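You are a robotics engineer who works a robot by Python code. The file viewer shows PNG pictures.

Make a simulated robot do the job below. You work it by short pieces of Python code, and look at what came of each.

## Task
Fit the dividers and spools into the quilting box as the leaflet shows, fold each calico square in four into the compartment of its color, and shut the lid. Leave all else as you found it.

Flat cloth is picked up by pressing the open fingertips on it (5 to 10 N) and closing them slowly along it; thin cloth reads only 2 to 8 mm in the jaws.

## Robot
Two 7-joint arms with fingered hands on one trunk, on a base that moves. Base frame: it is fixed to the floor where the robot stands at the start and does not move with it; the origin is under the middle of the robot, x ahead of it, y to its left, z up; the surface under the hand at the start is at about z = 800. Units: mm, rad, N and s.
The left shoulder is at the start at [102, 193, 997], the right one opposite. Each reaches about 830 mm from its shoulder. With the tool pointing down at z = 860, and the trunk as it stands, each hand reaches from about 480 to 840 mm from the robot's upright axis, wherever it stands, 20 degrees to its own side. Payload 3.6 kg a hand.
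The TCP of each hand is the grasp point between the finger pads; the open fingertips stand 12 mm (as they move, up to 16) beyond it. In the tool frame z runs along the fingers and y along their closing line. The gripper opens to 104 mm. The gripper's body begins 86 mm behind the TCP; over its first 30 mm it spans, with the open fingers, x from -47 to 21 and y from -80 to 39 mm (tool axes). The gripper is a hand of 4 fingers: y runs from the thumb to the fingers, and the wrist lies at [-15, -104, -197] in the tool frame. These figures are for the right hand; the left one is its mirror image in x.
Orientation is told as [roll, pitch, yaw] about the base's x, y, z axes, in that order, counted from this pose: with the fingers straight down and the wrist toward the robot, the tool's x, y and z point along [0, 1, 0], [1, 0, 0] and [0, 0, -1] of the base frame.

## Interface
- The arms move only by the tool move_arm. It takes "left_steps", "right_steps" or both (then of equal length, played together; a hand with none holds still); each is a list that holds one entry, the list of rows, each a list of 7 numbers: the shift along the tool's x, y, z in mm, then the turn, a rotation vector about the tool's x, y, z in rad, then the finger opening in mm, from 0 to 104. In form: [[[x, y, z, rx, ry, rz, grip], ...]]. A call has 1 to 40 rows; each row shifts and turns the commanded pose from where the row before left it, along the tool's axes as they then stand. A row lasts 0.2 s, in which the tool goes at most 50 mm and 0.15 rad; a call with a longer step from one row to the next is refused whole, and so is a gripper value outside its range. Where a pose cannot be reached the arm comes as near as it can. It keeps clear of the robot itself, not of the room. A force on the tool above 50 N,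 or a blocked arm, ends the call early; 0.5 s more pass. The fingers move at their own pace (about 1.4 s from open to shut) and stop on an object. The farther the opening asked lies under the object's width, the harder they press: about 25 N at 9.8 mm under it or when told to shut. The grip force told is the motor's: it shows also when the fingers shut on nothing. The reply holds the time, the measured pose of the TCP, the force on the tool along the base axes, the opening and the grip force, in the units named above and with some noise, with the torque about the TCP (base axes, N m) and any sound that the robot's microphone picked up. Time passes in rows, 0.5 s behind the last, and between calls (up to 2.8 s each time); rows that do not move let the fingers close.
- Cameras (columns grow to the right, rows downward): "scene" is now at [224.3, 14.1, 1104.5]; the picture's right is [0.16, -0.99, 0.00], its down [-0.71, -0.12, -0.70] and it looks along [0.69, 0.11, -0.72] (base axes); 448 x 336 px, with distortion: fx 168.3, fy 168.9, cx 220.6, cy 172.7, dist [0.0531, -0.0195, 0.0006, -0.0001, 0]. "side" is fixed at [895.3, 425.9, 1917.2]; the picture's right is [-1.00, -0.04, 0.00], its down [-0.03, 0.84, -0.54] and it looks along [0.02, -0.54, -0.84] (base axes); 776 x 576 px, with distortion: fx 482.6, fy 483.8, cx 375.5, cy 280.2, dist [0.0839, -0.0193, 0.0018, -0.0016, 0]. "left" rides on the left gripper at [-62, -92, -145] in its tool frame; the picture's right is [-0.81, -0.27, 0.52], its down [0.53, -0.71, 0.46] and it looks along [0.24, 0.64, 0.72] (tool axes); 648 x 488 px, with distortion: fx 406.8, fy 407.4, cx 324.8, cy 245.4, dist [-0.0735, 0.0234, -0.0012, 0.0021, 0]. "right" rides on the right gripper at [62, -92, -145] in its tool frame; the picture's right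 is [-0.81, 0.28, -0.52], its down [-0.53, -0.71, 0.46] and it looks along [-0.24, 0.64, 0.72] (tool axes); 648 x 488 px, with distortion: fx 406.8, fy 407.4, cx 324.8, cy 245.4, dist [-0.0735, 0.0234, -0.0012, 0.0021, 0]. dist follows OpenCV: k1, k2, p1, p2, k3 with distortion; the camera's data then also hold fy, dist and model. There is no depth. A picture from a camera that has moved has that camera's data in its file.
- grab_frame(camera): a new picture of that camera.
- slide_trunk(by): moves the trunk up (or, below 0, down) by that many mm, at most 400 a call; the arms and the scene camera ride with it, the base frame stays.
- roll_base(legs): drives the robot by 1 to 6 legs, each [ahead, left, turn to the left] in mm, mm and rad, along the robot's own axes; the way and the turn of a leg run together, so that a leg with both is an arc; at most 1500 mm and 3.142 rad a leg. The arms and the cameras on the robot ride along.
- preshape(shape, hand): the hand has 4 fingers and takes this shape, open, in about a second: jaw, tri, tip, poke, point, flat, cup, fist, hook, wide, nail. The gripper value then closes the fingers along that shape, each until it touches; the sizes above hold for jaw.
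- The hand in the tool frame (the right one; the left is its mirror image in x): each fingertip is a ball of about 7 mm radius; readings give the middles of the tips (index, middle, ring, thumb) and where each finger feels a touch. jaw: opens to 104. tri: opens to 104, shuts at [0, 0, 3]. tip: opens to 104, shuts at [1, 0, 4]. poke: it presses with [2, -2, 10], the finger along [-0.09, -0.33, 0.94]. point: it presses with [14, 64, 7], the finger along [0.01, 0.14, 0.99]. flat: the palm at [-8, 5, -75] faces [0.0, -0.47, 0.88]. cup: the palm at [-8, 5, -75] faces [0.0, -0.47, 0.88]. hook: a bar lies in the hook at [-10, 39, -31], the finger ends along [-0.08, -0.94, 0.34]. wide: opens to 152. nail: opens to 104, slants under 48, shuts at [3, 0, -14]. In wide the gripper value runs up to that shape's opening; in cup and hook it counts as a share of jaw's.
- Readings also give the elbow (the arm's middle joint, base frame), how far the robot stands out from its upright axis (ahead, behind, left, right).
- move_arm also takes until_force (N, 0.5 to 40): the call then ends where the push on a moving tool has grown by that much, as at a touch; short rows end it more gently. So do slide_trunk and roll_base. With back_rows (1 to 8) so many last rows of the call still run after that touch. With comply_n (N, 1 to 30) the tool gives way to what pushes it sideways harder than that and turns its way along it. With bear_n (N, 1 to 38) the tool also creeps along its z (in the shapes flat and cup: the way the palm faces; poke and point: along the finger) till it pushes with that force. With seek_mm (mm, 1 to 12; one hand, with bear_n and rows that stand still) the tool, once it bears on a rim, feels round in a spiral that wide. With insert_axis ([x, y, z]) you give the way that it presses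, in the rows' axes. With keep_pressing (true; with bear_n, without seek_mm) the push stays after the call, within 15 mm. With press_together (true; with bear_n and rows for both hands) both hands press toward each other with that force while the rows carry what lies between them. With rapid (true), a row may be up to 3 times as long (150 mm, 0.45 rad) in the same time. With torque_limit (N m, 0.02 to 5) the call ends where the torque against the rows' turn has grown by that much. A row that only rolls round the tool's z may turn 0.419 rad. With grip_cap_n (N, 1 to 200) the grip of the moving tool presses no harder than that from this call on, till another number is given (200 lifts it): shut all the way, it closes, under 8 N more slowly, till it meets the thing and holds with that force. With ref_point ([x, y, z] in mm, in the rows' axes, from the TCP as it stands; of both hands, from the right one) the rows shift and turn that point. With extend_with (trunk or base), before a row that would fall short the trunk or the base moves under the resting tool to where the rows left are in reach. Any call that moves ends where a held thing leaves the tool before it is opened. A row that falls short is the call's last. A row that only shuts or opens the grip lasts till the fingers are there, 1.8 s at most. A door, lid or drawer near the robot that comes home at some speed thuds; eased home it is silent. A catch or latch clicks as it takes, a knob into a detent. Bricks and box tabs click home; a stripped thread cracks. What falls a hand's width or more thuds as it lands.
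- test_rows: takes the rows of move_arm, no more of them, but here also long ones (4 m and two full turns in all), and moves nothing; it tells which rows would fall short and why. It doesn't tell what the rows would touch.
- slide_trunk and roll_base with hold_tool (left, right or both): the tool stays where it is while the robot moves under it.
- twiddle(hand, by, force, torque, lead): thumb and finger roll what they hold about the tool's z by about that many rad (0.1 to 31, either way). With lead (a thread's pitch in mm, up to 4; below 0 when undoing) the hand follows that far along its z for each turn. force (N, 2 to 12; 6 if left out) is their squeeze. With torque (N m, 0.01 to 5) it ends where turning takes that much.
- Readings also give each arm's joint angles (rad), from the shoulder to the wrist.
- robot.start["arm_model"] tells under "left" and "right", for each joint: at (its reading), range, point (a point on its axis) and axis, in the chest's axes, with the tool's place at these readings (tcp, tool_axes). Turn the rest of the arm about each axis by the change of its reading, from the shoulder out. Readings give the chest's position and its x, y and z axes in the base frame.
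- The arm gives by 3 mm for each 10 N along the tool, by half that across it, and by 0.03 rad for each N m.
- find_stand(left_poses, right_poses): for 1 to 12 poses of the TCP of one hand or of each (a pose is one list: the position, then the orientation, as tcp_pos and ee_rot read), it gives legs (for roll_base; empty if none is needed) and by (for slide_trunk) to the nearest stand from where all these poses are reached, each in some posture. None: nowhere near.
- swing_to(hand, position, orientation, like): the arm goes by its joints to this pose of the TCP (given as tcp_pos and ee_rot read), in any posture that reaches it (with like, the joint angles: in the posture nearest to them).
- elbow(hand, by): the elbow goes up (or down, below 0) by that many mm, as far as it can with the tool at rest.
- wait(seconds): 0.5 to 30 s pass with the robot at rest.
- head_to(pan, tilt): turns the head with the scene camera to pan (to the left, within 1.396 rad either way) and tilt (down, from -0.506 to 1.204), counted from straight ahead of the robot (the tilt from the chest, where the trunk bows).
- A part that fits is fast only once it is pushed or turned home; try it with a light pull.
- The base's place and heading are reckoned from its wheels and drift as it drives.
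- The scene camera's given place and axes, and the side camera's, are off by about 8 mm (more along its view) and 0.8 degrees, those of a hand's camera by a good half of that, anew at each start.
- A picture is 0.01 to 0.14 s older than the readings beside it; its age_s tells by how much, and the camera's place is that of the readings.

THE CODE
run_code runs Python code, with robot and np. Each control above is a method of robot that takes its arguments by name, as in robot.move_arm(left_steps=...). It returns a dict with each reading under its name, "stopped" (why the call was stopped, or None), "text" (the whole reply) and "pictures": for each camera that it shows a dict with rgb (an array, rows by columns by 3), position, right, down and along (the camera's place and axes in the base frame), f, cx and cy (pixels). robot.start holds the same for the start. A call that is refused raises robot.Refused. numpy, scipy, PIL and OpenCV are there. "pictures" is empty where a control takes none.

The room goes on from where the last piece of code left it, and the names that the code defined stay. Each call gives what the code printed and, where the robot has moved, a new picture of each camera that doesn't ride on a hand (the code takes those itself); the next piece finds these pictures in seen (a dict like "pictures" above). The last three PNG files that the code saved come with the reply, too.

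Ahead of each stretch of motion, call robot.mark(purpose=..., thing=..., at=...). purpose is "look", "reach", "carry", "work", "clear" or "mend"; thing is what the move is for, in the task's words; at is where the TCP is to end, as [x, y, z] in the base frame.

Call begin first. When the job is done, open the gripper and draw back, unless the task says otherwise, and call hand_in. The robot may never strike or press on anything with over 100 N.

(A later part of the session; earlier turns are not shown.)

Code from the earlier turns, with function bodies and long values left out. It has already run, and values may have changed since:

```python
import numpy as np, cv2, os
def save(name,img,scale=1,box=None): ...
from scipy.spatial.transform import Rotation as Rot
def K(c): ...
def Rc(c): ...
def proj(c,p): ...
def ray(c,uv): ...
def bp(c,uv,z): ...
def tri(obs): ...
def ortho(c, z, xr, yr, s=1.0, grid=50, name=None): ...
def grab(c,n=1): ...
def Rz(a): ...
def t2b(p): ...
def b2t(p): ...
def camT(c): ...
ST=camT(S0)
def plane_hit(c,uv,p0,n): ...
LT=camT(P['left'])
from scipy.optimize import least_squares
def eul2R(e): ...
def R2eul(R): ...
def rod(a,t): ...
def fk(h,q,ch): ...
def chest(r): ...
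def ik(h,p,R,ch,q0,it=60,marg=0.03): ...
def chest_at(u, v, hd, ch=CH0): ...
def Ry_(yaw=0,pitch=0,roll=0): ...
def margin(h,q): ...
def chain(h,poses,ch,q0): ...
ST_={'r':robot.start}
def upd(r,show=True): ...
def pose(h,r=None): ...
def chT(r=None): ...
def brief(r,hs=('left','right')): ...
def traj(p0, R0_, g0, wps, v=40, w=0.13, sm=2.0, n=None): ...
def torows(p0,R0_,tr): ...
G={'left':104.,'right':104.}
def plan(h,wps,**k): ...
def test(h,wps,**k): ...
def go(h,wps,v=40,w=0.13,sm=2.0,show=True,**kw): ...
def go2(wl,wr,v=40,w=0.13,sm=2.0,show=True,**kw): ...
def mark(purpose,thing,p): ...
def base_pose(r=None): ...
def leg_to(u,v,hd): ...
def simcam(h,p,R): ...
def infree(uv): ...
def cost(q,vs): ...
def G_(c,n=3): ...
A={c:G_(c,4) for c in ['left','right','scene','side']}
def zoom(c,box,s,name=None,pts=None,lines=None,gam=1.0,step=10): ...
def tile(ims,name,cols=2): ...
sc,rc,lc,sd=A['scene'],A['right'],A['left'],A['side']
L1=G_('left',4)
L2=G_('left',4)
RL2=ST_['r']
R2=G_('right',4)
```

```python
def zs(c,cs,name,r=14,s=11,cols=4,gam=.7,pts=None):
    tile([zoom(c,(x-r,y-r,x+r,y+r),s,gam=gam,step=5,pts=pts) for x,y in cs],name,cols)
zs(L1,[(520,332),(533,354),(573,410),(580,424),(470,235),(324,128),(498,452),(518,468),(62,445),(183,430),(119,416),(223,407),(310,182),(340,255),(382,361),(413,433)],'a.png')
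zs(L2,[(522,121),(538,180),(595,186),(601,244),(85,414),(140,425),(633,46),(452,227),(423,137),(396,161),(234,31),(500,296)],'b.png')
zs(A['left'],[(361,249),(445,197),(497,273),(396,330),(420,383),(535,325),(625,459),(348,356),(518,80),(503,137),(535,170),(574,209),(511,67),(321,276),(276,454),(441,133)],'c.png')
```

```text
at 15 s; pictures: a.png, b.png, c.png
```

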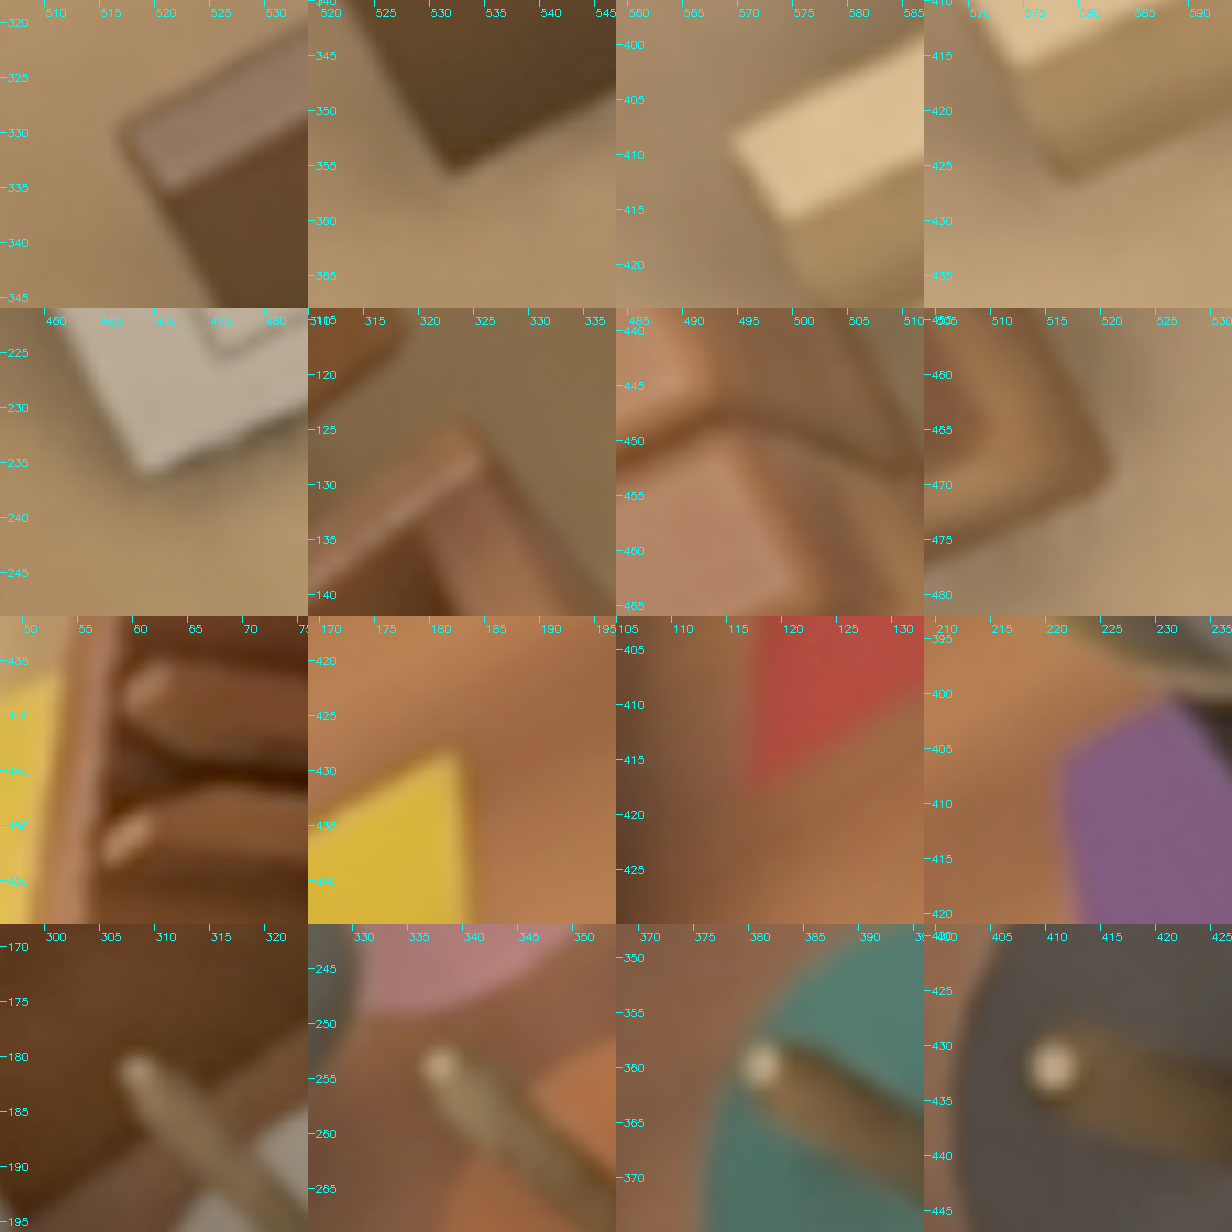

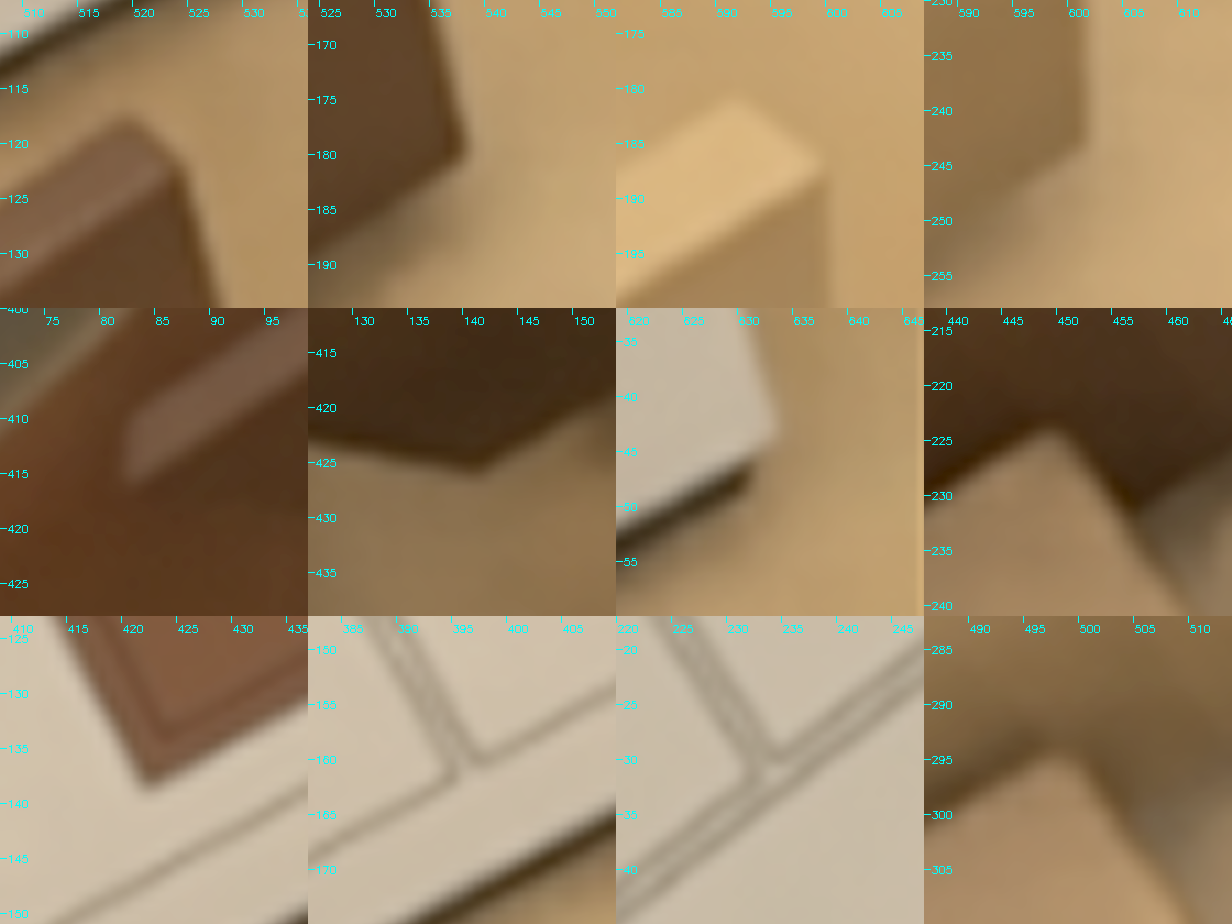

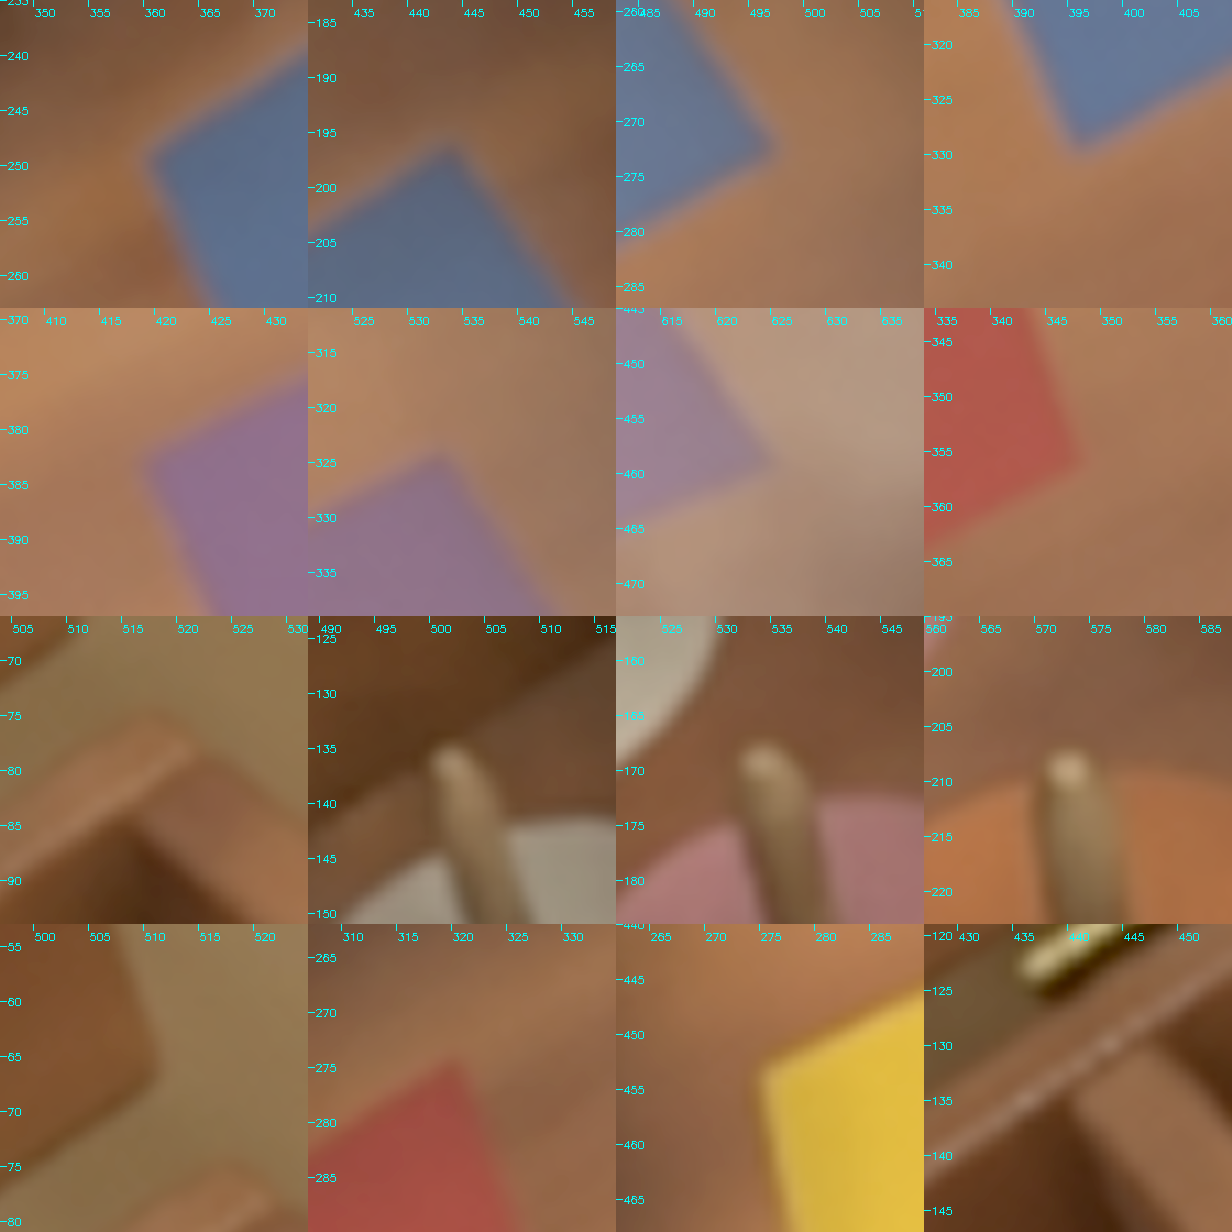

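```python
PAR=dict(bu=729,bv=-552,ba=0,zf=812,hr=56,a=168,b=168,l=55,d=85.5,py=-212,ps=55,ph=30,rr=20,rib=7.3,ribh=54,ribo=164,wr=248,pt=9,
 Lu=564,Lv=-1018,La=0,Du=615,Dv=-1018,Da=0,LL=166.5,th=2.5,zt=856,H=55)
for cn in ['left','right','scene']:
    for i in range(6): PAR[f'{cn}{i}']=0.
def cal(c,cn,p=None):
    p=p or PAR
    d=dict(c);R=Rc(c);x=np.array([p[f'{cn}{i}'] for i in range(6)])
    d['position']=c['position']+R.T@x[:3];R=Rot.from_rotvec(x[3:]/1000).as_matrix()@R
    d['right'],d['down'],d['along']=R;return d
def BX(p,x,y,z): return np.array([p['bu'],p['bv'],p['zf']])+Rz(p['ba']/1000)@np.array([x,y,z])
def lab(sx,ox,sy,oy): return lambda p:BX(p,sx*(p['d']+ox*p['l']),sy*(p['d']+oy*p['l']),0)
PINI=dict(black=0,teal=1,green=2,orange=3,pink=4,white=5)
def pin(n,top=1): return lambda p:BX(p,(PINI[n]-2.5)*p['ps'],p['py'],top*p['ph'])
def rib(sx,sy): return lambda p:BX(p,sx*p['rib'],sy*p['ribo'],p['ribh'])
def dv(k,e,s,t): return lambda p:np.array([p[k+'u'],p[k+'v'],p['zt']-(1-t)*p['H']])+Rz(p[k+'a']/1000)@np.array([s*p['th'],e*p['LL'],0])
rimBR=lambda p:BX(p,p['a'],-p['wr'],p['hr'])
partB=lambda p:BX(p,p['a'],-p['b'],p['hr'])
L0=A['left']
OBS=[]
def add(c,cn,lst,sig=0.5):
    for f,uv in lst: OBS.append((c,cn,f,np.array(uv,float),sig))
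add(L0,'left',[(lab(1,1,-1,-1),(359.7,249.3)),(lab(1,1,-1,1),(444.2,195.7)),(lab(1,-1,-1,1),(498,272.6)),(lab(1,-1,-1,-1),(396.2,330.2)),(lab(-1,-1,-1,-1),(418.5,383)),(lab(-1,-1,-1,1),(533.6,323.8)),(lab(-1,1,-1,1),(625.6,459.3)),(lab(1,-1,1,-1),(348.7,356.3)),(lab(1,1,1,-1),(320.6,274)),(lab(-1,-1,1,1),(275,453.2)),
 (pin('white'),(502,136.4)),(pin('pink'),(534.1,169.2)),(pin('orange'),(573.2,208.8)),(pin('green'),(620.1,257.7)),(rib(1,-1),(526,249.5)),(rib(-1,-1),(537,263.5)),(rib(1,1),(217.2,421.8)),(rib(-1,1),(218.8,436.8)),(rimBR,(515.8,84.3)),(partB,(440.3,135))])
add(L1,'left',[(lab(-1,-1,1,-1),(182.6,428)),(lab(1,-1,1,1),(117,418.4)),(lab(-1,-1,-1,-1),(220.7,406)),(pin('white'),(308.5,181.4)),(pin('orange'),(338,254)),(pin('teal'),(381.4,359.7)),(pin('black'),(410.7,432.2)),(rib(1,1),(61.3,437.5)),(rib(-1,1),(59.4,451)),(rimBR,(319.5,133.5)),
 (dv('D',1,1,1),(516.5,329.7)),(dv('D',1,-1,1),(521.3,335.7)),(dv('D',1,-1,0),(532.3,356.2)),(dv('L',1,1,1),(569.3,408.7)),(dv('L',1,-1,1),(574.7,416.2)),(dv('L',1,-1,0),(579.5,426.8))])
add(L2,'left',[(dv('D',-1,1,1),(519.8,117.6)),(dv('D',-1,-1,1),(524.6,122.4)),(dv('D',-1,-1,0),(538.7,180.3)),(dv('L',-1,1,1),(592,180.7)),(dv('L',-1,-1,1),(600,186.6)),(dv('L',-1,-1,0),(601.8,243.3)),(dv('D',1,-1,1),(82.2,416.6)),(dv('D',1,-1,0),(141,426.3))])
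add(rc,'right',[(dv('L',0,0,1),(24,433.7)),(dv('L',-1,0,1),(194.5,484.3)),(dv('D',-1,0,1),(213.8,428)),(dv('D',-1,-1,0),(216,438.7)),(dv('D',0,0,1),(55.5,381.2))])
add(sc,'scene',[(dv('L',1,0,1),(234.5,195.7)),(dv('L',0,0,1),(334,209.2)),(dv('D',1,0,1),(238,175.7)),(dv('D',-1,-1,1),(430,198.8)),(dv('D',-1,-1,0),(408,215)),(dv('L',-1,-1,0),(426,240.8)),(dv('D',1,-1,0),(236.5,191.3)),
 (lab(-1,-1,1,1),(83.3,145.7)),(lab(-1,-1,1,-1),(120.5,149.8)),(lab(-1,-1,-1,-1),(138.8,152.2)),(lab(-1,-1,-1,1),(176.5,156.5)),(lab(-1,1,-1,-1),(118.8,178)),(lab(1,-1,-1,-1),(149.3,140.5)),(lab(1,1,-1,-1),(163,122)),(lab(1,1,1,-1),(147.7,120.7)),(lab(1,-1,1,-1),(131.5,138.7)),(lab(1,-1,1,1),(98.3,135.2)),(lab(1,1,1,1),(117.5,118)),(pin('black'),(192,181.3)),(pin('green'),(204.3,149.5))],0.6)
def solve(OBS,free,p0,prior={},verbose=True,extra=None):
    keys=list(free)
    def res(x):
        p=dict(p0);p.update(zip(keys,x));o=[];cc={}
        for c,cn,f,uv,sig in OBS:
            if id(c) not in cc: cc[id(c)]=cal(c,cn,p)
            o.append((proj(cc[id(c)],f(p))[0]-uv)/sig)
        o=np.concatenate(o)
        pr=[(p[k]-m)/s for k,(m,s) in prior.items()]
        return np.r_[o,pr,extra(p) if extra else []]
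    s=least_squares(res,[p0[k] for k in keys],loss='soft_l1',f_scale=2)
    p=dict(p0);p.update(zip(keys,s.x))
    if verbose:
        sd=np.sqrt(np.diag(np.linalg.pinv(s.jac.T@s.jac)))
        print({k:f'{p[k]:.1f}±{e:.1f}' for k,e in zip(keys,sd)})
        rr=s.fun[:2*len(OBS)].reshape(-1,2);print('rms',np.sqrt((rr**2).mean()).round(2),'big',[(i,OBS[i][3].tolist(),rr[i].round(1).tolist()) for i in range(len(OBS)) if np.abs(rr[i]).max()>2.5])
    return p
PRI={f'{cn}{i}':(0,(3 if i<3 else 5)*(2 if cn=='scene' else 1)) for cn in ['left','right','scene'] for i in range(6)}
PRI.update(rr=(20,1),pt=(9,1))
PAR=solve(OBS,PAR.keys(),PAR,PRI)
c=cal(L2,'left');p,R=pose('left',RL2)
tips=np.array(RL2['left_fingertips'])@R.T+p
zoom(L2,(260,220,400,420),6,'a.png',pts=np.r_[proj(c,tips)],lines=[proj(c,[t+7*(np.cos(a)*c['right']+np.sin(a)*c['down']) for a in np.linspace(0,6.29,30)]) for t in tips],gam=.7)
```

```text
{'bu': '728.8±2.5', 'bv': '-551.9±2.3', 'ba': '2.7±1.4', 'zf': '817.2±2.4', 'hr': '53.0±1.3', 'a': '165.7±1.2', 'b': '166.8±0.6', 'l': '55.0±0.1', 'd': '83.1±0.2', 'py': '-214.0±0.3', 'ps': '54.5±0.1', 'ph': '33.1±0.6', 'rr': '20.0±1.0', 'rib': '7.4±0.2', 'ribh': '52.5±0.5', 'ribo': '162.5±0.4', 'wr': '252.3±0.5', 'pt': '9.0±1.0', 'Lu': '562.2±2.4', 'Lv': '-1022.7±2.2', 'La': '2.4±1.0', 'Du': '613.1±2.4', 'Dv': '-1022.6±2.3', 'Da': '0.8±1.1', 'LL': '164.1±0.1', 'th': '2.2±0.1', 'zt': '864.6±2.4', 'H': '48.9±0.3', 'left0': '-0.6±2.2', 'left1': '1.9±2.3', 'left2': '4.2±2.5', 'left3': '-4.8±2.2', 'left4': '5.0±1.4', 'left5': '-5.8±0.8', 'right0': '0.4±2.3', 'right1': '-0.2±2.3', 'right2': '-1.5±2.4', 'right3': '-0.6±4.1', 'right4': '1.5±3.8', 'right5': '3.6±3.0', 'scene0': '5.9±2.5', 'scene1': '-3.1±2.8', 'scene2': '-6.4±2.6', 'scene3': '-5.2±4.7', 'scene4': '-0.1±2.5', 'scene5':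 '-8.0±2.1'}
rms 0.97 big [(60, [118.8, 178.0], [-6.5, 6.3])]
at 15 s; pictures: a.png
```

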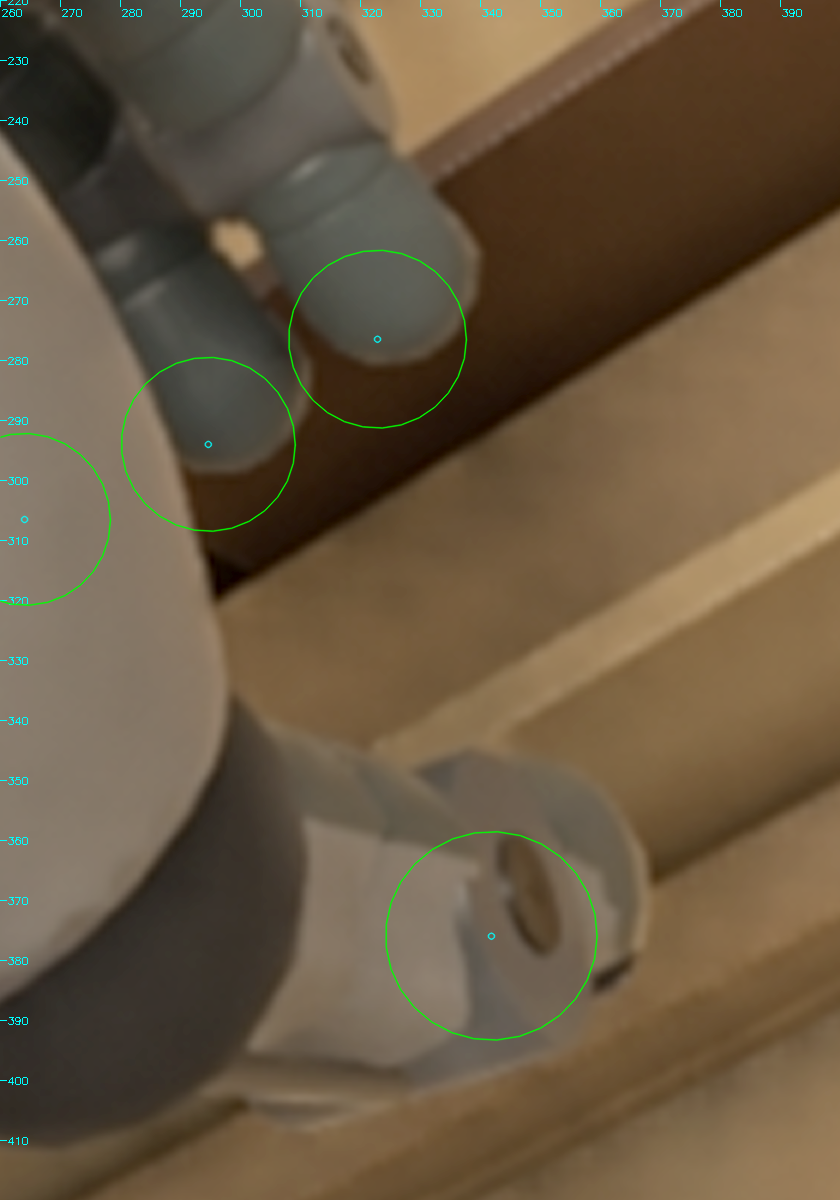

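```python
OBS.pop(60)
def tipov(c,h,r,box,s=5):
    p,R=pose(h,r);tips=np.array(r[h+'_fingertips'])@R.T+p
    return zoom(c,box,s,pts=proj(c,tips),lines=[proj(c,[t+7*(np.cos(a)*c['right']+np.sin(a)*c['down']) for a in np.linspace(0,6.29,30)]) for t in tips],gam=.7)
tile([tipov(R2,'right',RL2,(320,180,440,290)),tipov(LT,'left',robot.start,(220,170,340,280)),tipov(L2,'left',RL2,(250,220,370,330)),tipov(R2,'right',RL2,(240,390,360,500))],'a.png')
for h,c,r in [('left',L2,RL2),('right',R2,RL2),('left',LT,robot.start)]:
    p,R=pose(h,r);print(h,R.T@(c['position']-p),(Rc(c)@R).round(3).tolist())
```

```text
left [ -64.144  -92.5   -143.795] [[-0.809, -0.276, 0.518], [0.535, -0.712, 0.455], [0.243, 0.646, 0.724]]
right [  60.092  -91.842 -144.672] [[-0.811, 0.274, -0.518], [-0.532, -0.714, 0.455], [-0.246, 0.644, 0.725]]
left [ -62.656  -91.056 -144.054] [[-0.811, -0.276, 0.516], [0.533, -0.713, 0.455], [0.243, 0.644, 0.726]]
at 15 s; pictures: a.png
```

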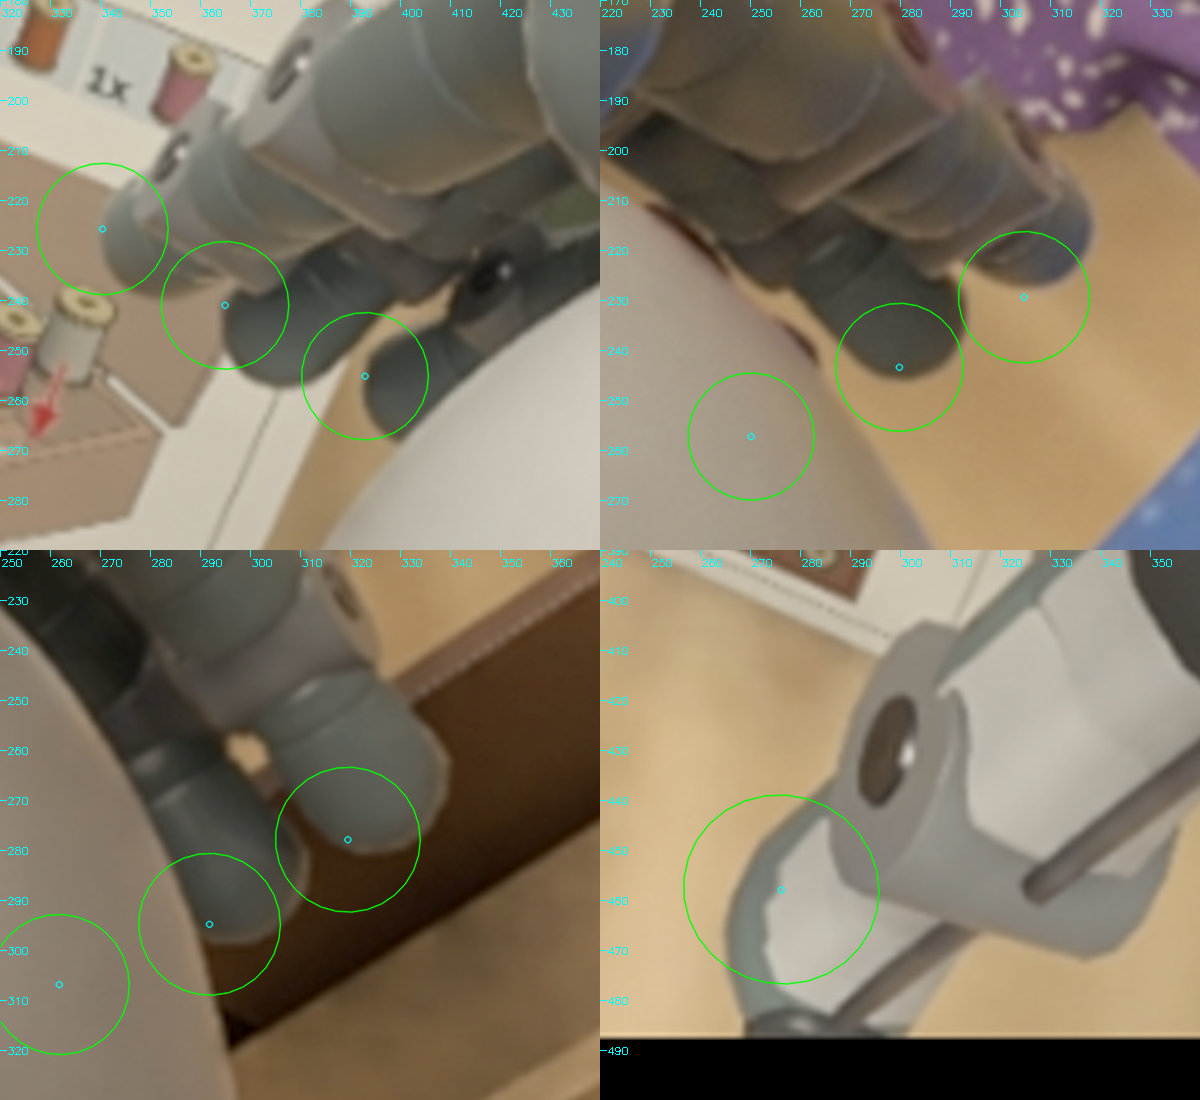

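```python
ps=[robot.grab_frame(camera='left') for i in range(6)]
print([ (p['pictures']['left']['position']).tolist() for p in ps]); print(ps[0].keys(), ps[0]['text'])
print([ (p['pictures']['left']['right']).tolist() for p in ps])
def tipw(h,r,i):
    p,R=pose(h,r);t=np.array(r[h+'_fingertips'][i])@R.T+p;return lambda p_:t
add(L2,'left',[(tipw('left',RL2,0),(324,266)),(tipw('left',RL2,1),(296.5,284))],3)
add(LT,'left',[(tipw('left',robot.start,0),(305.5,215)),(tipw('left',robot.start,1),(280,233))],3)
add(R2,'right',[(tipw('right',RL2,0),(351,226)),(tipw('right',RL2,1),(377,244))],3)
PAR=solve(OBS,PAR.keys(),PAR,PRI)
```

```text
[[755.7, -958.7, 1029.8], [755.7, -958.7, 1029.8], [755.7, -958.7, 1029.8], [755.7, -958.7, 1029.8], [755.7, -958.7, 1029.8], [755.7, -958.7, 1029.8]]
dict_keys(['stopped', 'text', 'taken', 'pictures']) taken
[[-0.0516, -0.855, -0.5161], [-0.0516, -0.855, -0.5161], [-0.0516, -0.855, -0.5161], [-0.0516, -0.855, -0.5161], [-0.0516, -0.855, -0.5161], [-0.0516, -0.855, -0.5161]]
{'bu': '727.0±1.7', 'bv': '-548.3±1.0', 'ba': '2.5±1.4', 'zf': '813.2±1.9', 'hr': '53.2±1.3', 'a': '165.7±1.2', 'b': '166.8±0.6', 'l': '55.1±0.1', 'd': '83.1±0.2', 'py': '-214.0±0.3', 'ps': '54.5±0.1', 'ph': '33.3±0.6', 'rr': '20.0±1.0', 'rib': '7.4±0.2', 'ribh': '52.6±0.4', 'ribo': '162.5±0.4', 'wr': '252.3±0.5', 'pt': '9.0±1.0', 'Lu': '560.5±1.6', 'Lv': '-1019.1±0.9', 'La': '2.8±1.0', 'Du': '611.4±1.6', 'Dv': '-1019.0±0.9', 'Da': '1.2±1.1', 'LL': '164.1±0.1', 'th': '2.2±0.1', 'zt': '861.0±1.8', 'H': '48.9±0.3', 'left0': '-1.3±0.8', 'left1': '6.6±0.8', 'left2': '6.7±2.3', 'left3': '-4.3±2.2', 'left4': '4.5±1.4', 'left5': '-5.8±0.8', 'right0': '-5.0±1.4', 'right1': '-0.2±1.4', 'right2': '0.2±2.3', 'right3': '3.1±3.8', 'right4': '-0.1±3.4', 'right5': '7.0±2.7', 'scene0': '2.3±1.4',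 'scene1': '-0.3±2.0', 'scene2': '-4.1±2.4', 'scene3': '-4.2±4.6', 'scene4': '-0.1±2.4', 'scene5': '-8.6±2.1'}
rms 0.58 big []
at 15 s; pictures: none, as the robot has not moved
```

```python
def campose(h):
    c=G_(h,1);t,M=MOUNT[h];R=Rc(c).T@M;return c['position']-R@t,R
MOUNT={}
for h in ['left','right']:
    s=-1 if h=='left' else 1
    M=np.array([[-0.8105,0.2757*s,-0.5172*s],[-0.5332*s,-0.7133,0.455],[-0.2435*s,0.6443,0.725]]);u_,_,vt=np.linalg.svd(M)
    MOUNT[h]=(np.array([62.3*s,-91.6,-144.8]),u_@vt)
print(campose('left')[0],R2eul(campose('left')[1]))
go('left',[((560.6,-1064,843),Ry_(0.002),None)],v=20)
print(campose('left')[0],R2eul(campose('left')[1]))
def grip(h,g,**kw):
    r=robot.move_arm(**{h+'_steps':[[[0,0,0,0,0,0,g]]]},**kw);G[h]=g;upd(r,False);brief(r,(h,));print('  tips',r[h+'_fingertips']);return r
r=grip('left',0)
print(campose('left')[0],R2eul(campose('left')[1]))
L3=G_('left',4);RL3=r;save('a.png',L3['rgb'],2)
```

```text
[  561.906 -1064.599   884.79 ] [-0.001  0.002 -0.003]
t 16.2 stopped: None
  left [  559.1 -1064.3   841.2] [-0.002  0.001 -0.002] F [ 0.  -0.2 -0.5] M [0.   0.   0.03] w 35.9 gf 0.1 q [ 2.52 -0.22 -1.61  1.79  1.23 -1.67  1.99]
  | left joints allow a turn about the tool's z of: [2.967, -0.349]
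[  558.39  -1066.983   842.95 ] [-0.001 -0.    -0.003]
t 18.7 stopped: None
  left [  561.2 -1065.2   842.8] [-0.001 -0.003 -0.003] F [ 2.7 -0.1  0.2] M [-0.03 -0.06 -0.07] w 1.0 gf 24.8 q [ 2.52 -0.22 -1.61  1.79  1.23 -1.67  1.99]
  | left_touch: [[-6.8, 2.3, 4.8], [10.6, 1.4, 3.3], [27.0, 1.9, 0.7], [-1.2, -2.9, 2.5]]
  | left joints allow a turn about the tool's z of: [2.967, -0.349]
  tips [[-7.3, 6.3, 5.1], [11.0, 6.9, 1.6], [26.9, 5.6, 0.0], [-0.4, -8.5, 2.3]]
[  561.081 -1066.045   842.484] [-0.003 -0.004 -0.001]
at 19 s; pictures: scene, side, a.png
```

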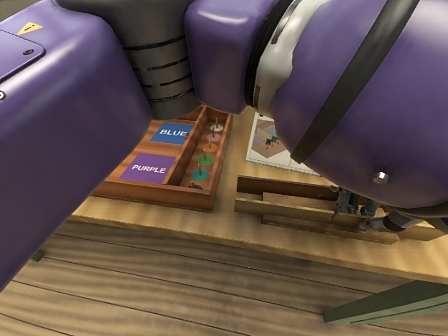

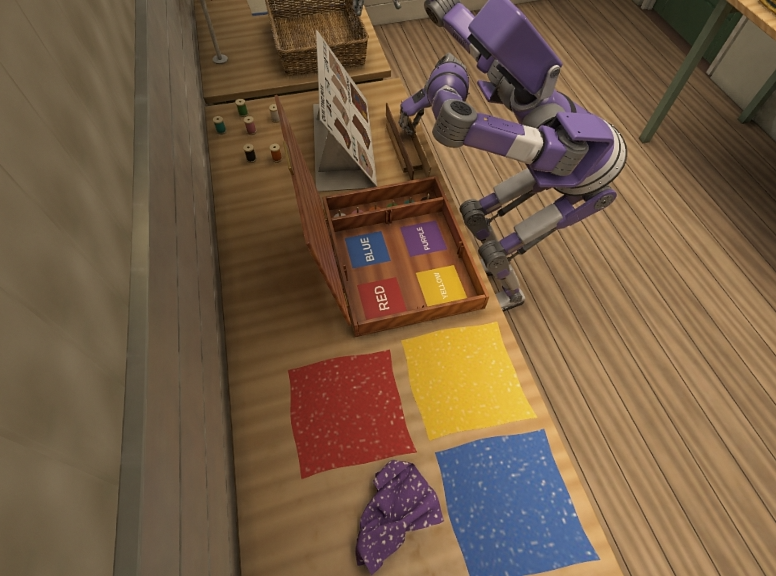

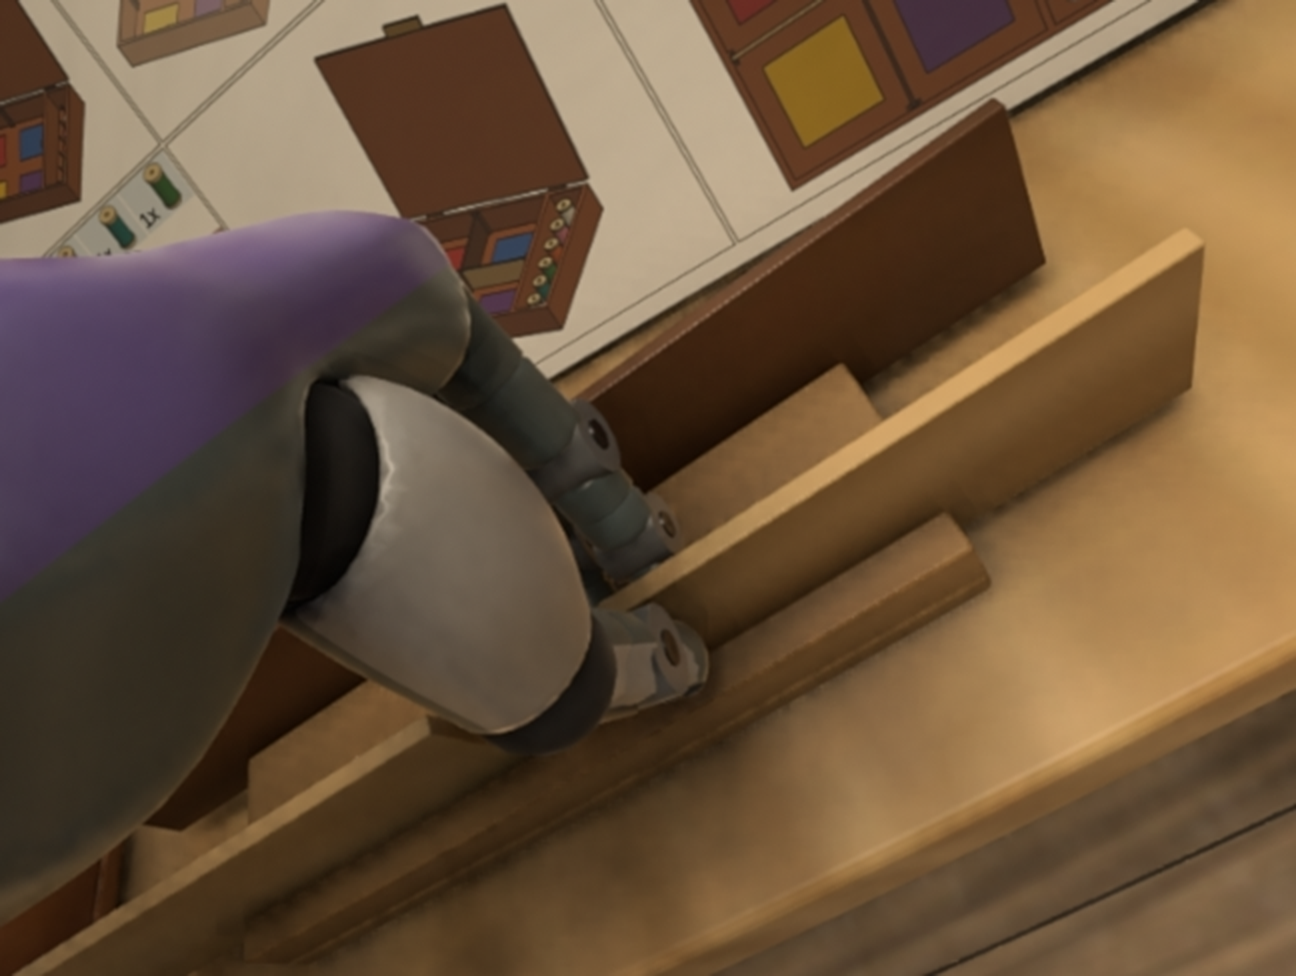

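```python
CMD={}
def cpose(h): return CMD[h] if h in CMD else pose(h)
def plan(h,wps,**k):
    p,R=cpose(h);tr=traj(p,R,G[h],wps,**k);return torows(p,R,tr),tr
def fin(h,tr,r):
    G[h]=tr[-1][2];p,R=pose(h,r)
    if r['stopped'] or np.linalg.norm(p-tr[-1][0])>6 or Rot.from_matrix(R.T@tr[-1][1]).magnitude()>0.04:
        CMD.pop(h,None); print('  (cmd reset; off by',(p-tr[-1][0]).round(1),')')
    else: CMD[h]=(tr[-1][0],tr[-1][1])
def go(h,wps,v=40,w=0.13,sm=2.0,show=True,**kw):
    rows,tr=plan(h,wps,v=v,w=w,sm=sm)
    for i in range(0,len(rows),40):
        r=robot.move_arm(**{h+'_steps':[rows[i:i+40]]},**kw);upd(r,False)
        if r['stopped']: break
    fin(h,tr,r)
    if show: brief(r,(h,))
    return r
def go2(wl,wr,v=40,w=0.13,sm=2.0,show=True,**kw):
    n=max(len(plan('left',wl,v=v,w=w,sm=sm)[0]),len(plan('right',wr,v=v,w=w,sm=sm)[0]))
    a,ta=plan('left',wl,v=v,w=w,sm=sm,n=n);b,tb=plan('right',wr,v=v,w=w,sm=sm,n=n)
    for i in range(0,n,40):
        r=robot.move_arm(left_steps=[a[i:i+40]],right_steps=[b[i:i+40]],**kw);upd(r,False)
        if r['stopped']: break
    fin('left',ta,r);fin('right',tb,r)
    if show: brief(r)
    return r
CMD['left']=(np.array([559.5,-1065.7,842.5]),Ry_(-0.002,0,-0.001))
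mark('carry','light divider',(727,-595,843))
go('left',[((559.5,-1065.7,885),None,None,20),((565,-1050,922),None,None,30),((720,-612,922),Ry_(0.0),None),((727,-595,909),Ry_(0.0),None,20)])
L4=G_('left',4);RL4=ST_['r'];S4=G_('scene',4);save('a.png',L4['rgb'],2);save('b.png',S4['rgb'],3);print(campose('left')[0],R2eul(campose('left')[1]))
```

```text
t 22.8 stopped: None
  left [ 725.7 -594.   908. ] [ 0.001 -0.004  0.004] F [ 0.3  0.6 -0.4] M [0.   0.01 0.02] w 1.0 gf 24.9 q [ 2.49  1.14 -1.54  1.88  1.32 -1.31  0.76]
  | left_touch: [[-6.3, 2.6, 3.9], [11.9, 0.8, 2.3], [26.5, 0.9, -0.2], [-0.2, -3.6, 2.0]]
  | left joints allow a turn about the tool's z of: [2.094, -2.618]
[ 727.014 -593.578  909.189] [ 0.001 -0.004  0.003]
at 23 s; pictures: scene, side, a.png, b.png
```

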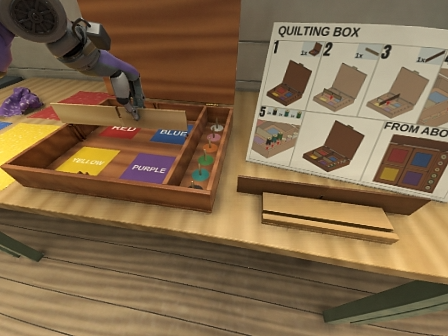

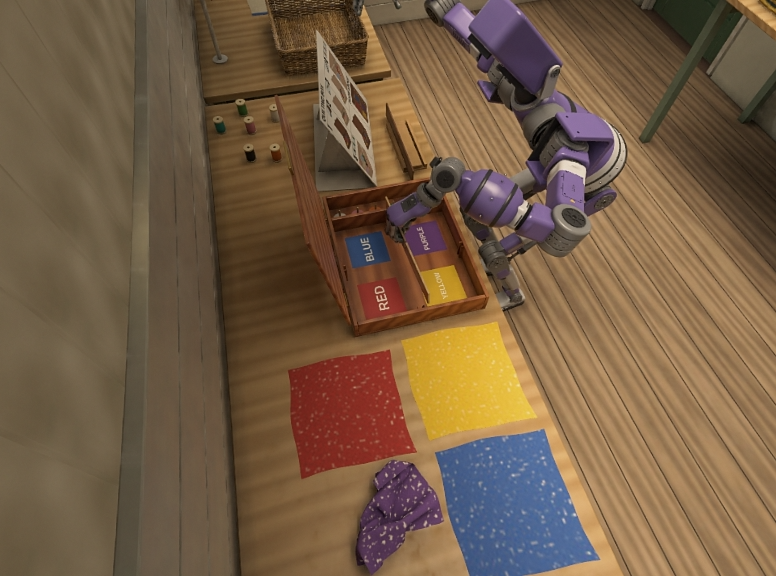

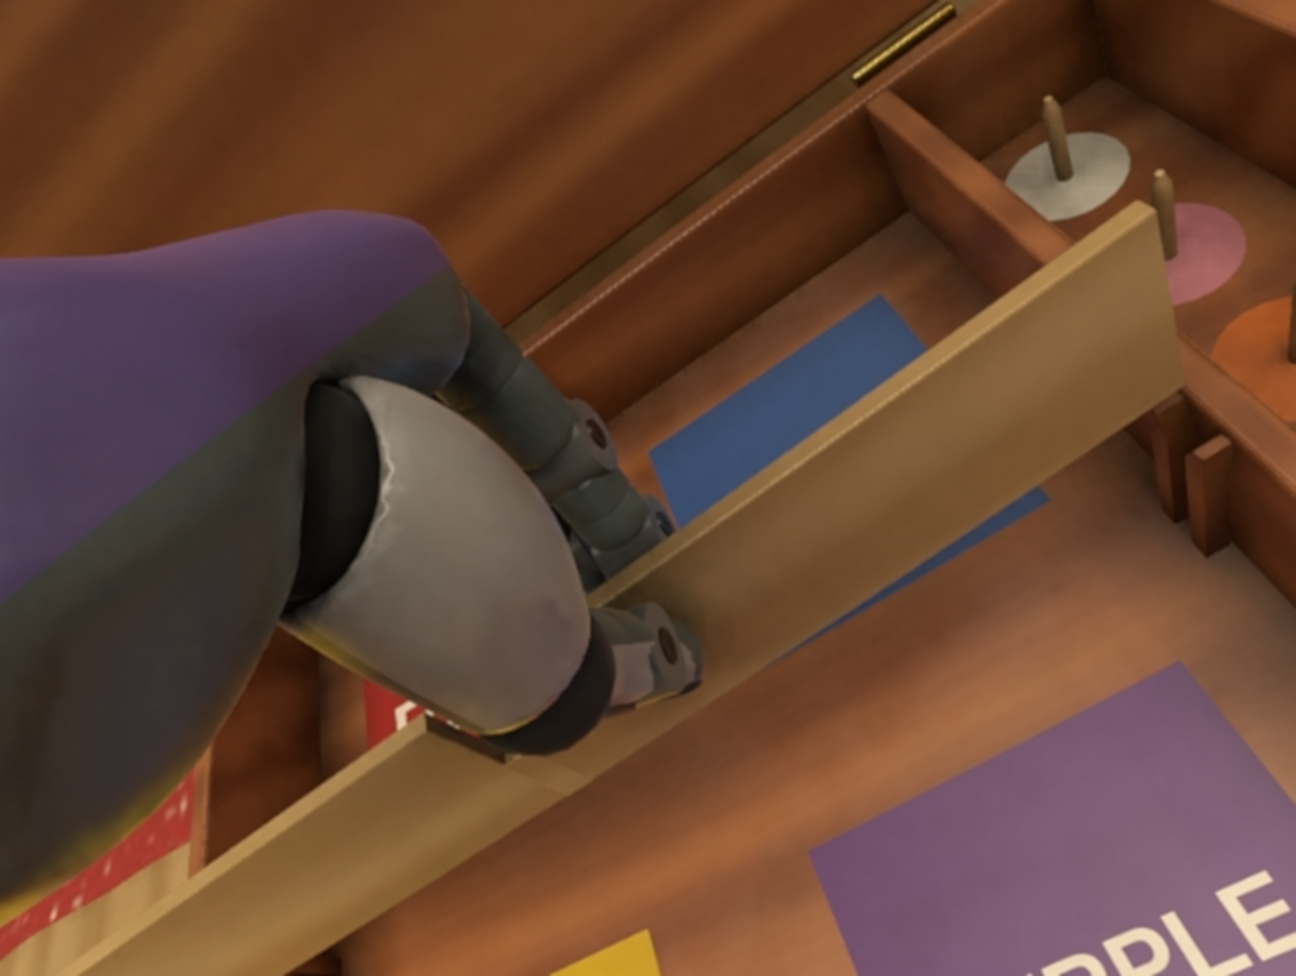

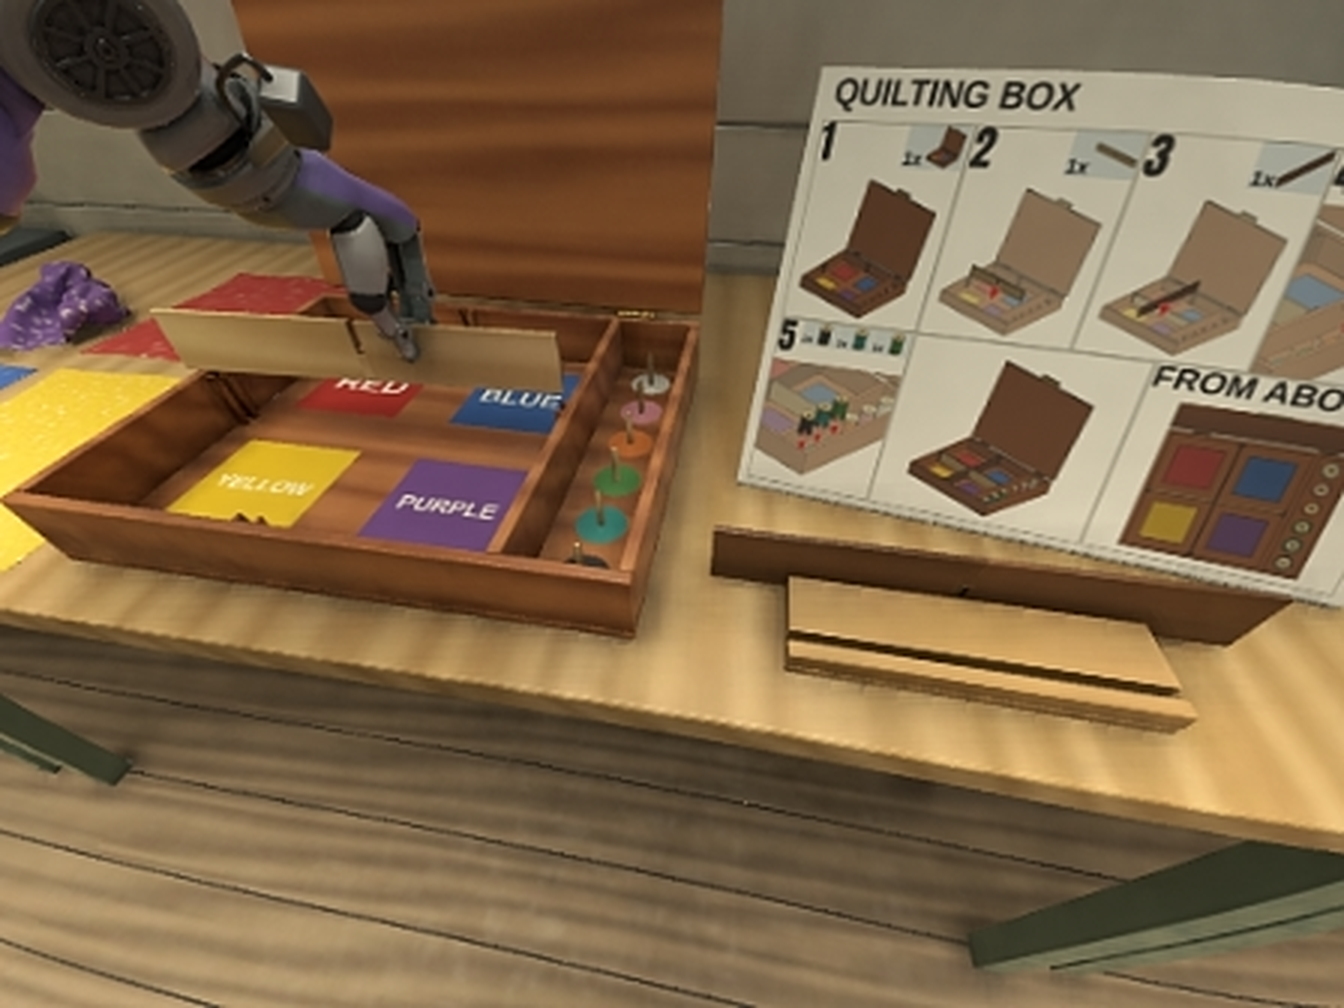

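```python
zs(L4,[(573,103),(592,192),(214,359),(253,380),(584,201),(606,224),(604,277),(440,147),(325,227),(524,249),(405,426),(590,331),(325,465),(524,49),(580,86),(434,52)],'a.png')
zs(S4,[(52,104),(62,122),(186,111),(187,130),(117,108),(72,124)],'b.png',r=9,s=20,cols=3)
D4=G_('side',4);zoom(D4,(365,185,455,325),9,'c.png',gam=.7)
```

```text
at 23 s; pictures: a.png, b.png, c.png
```

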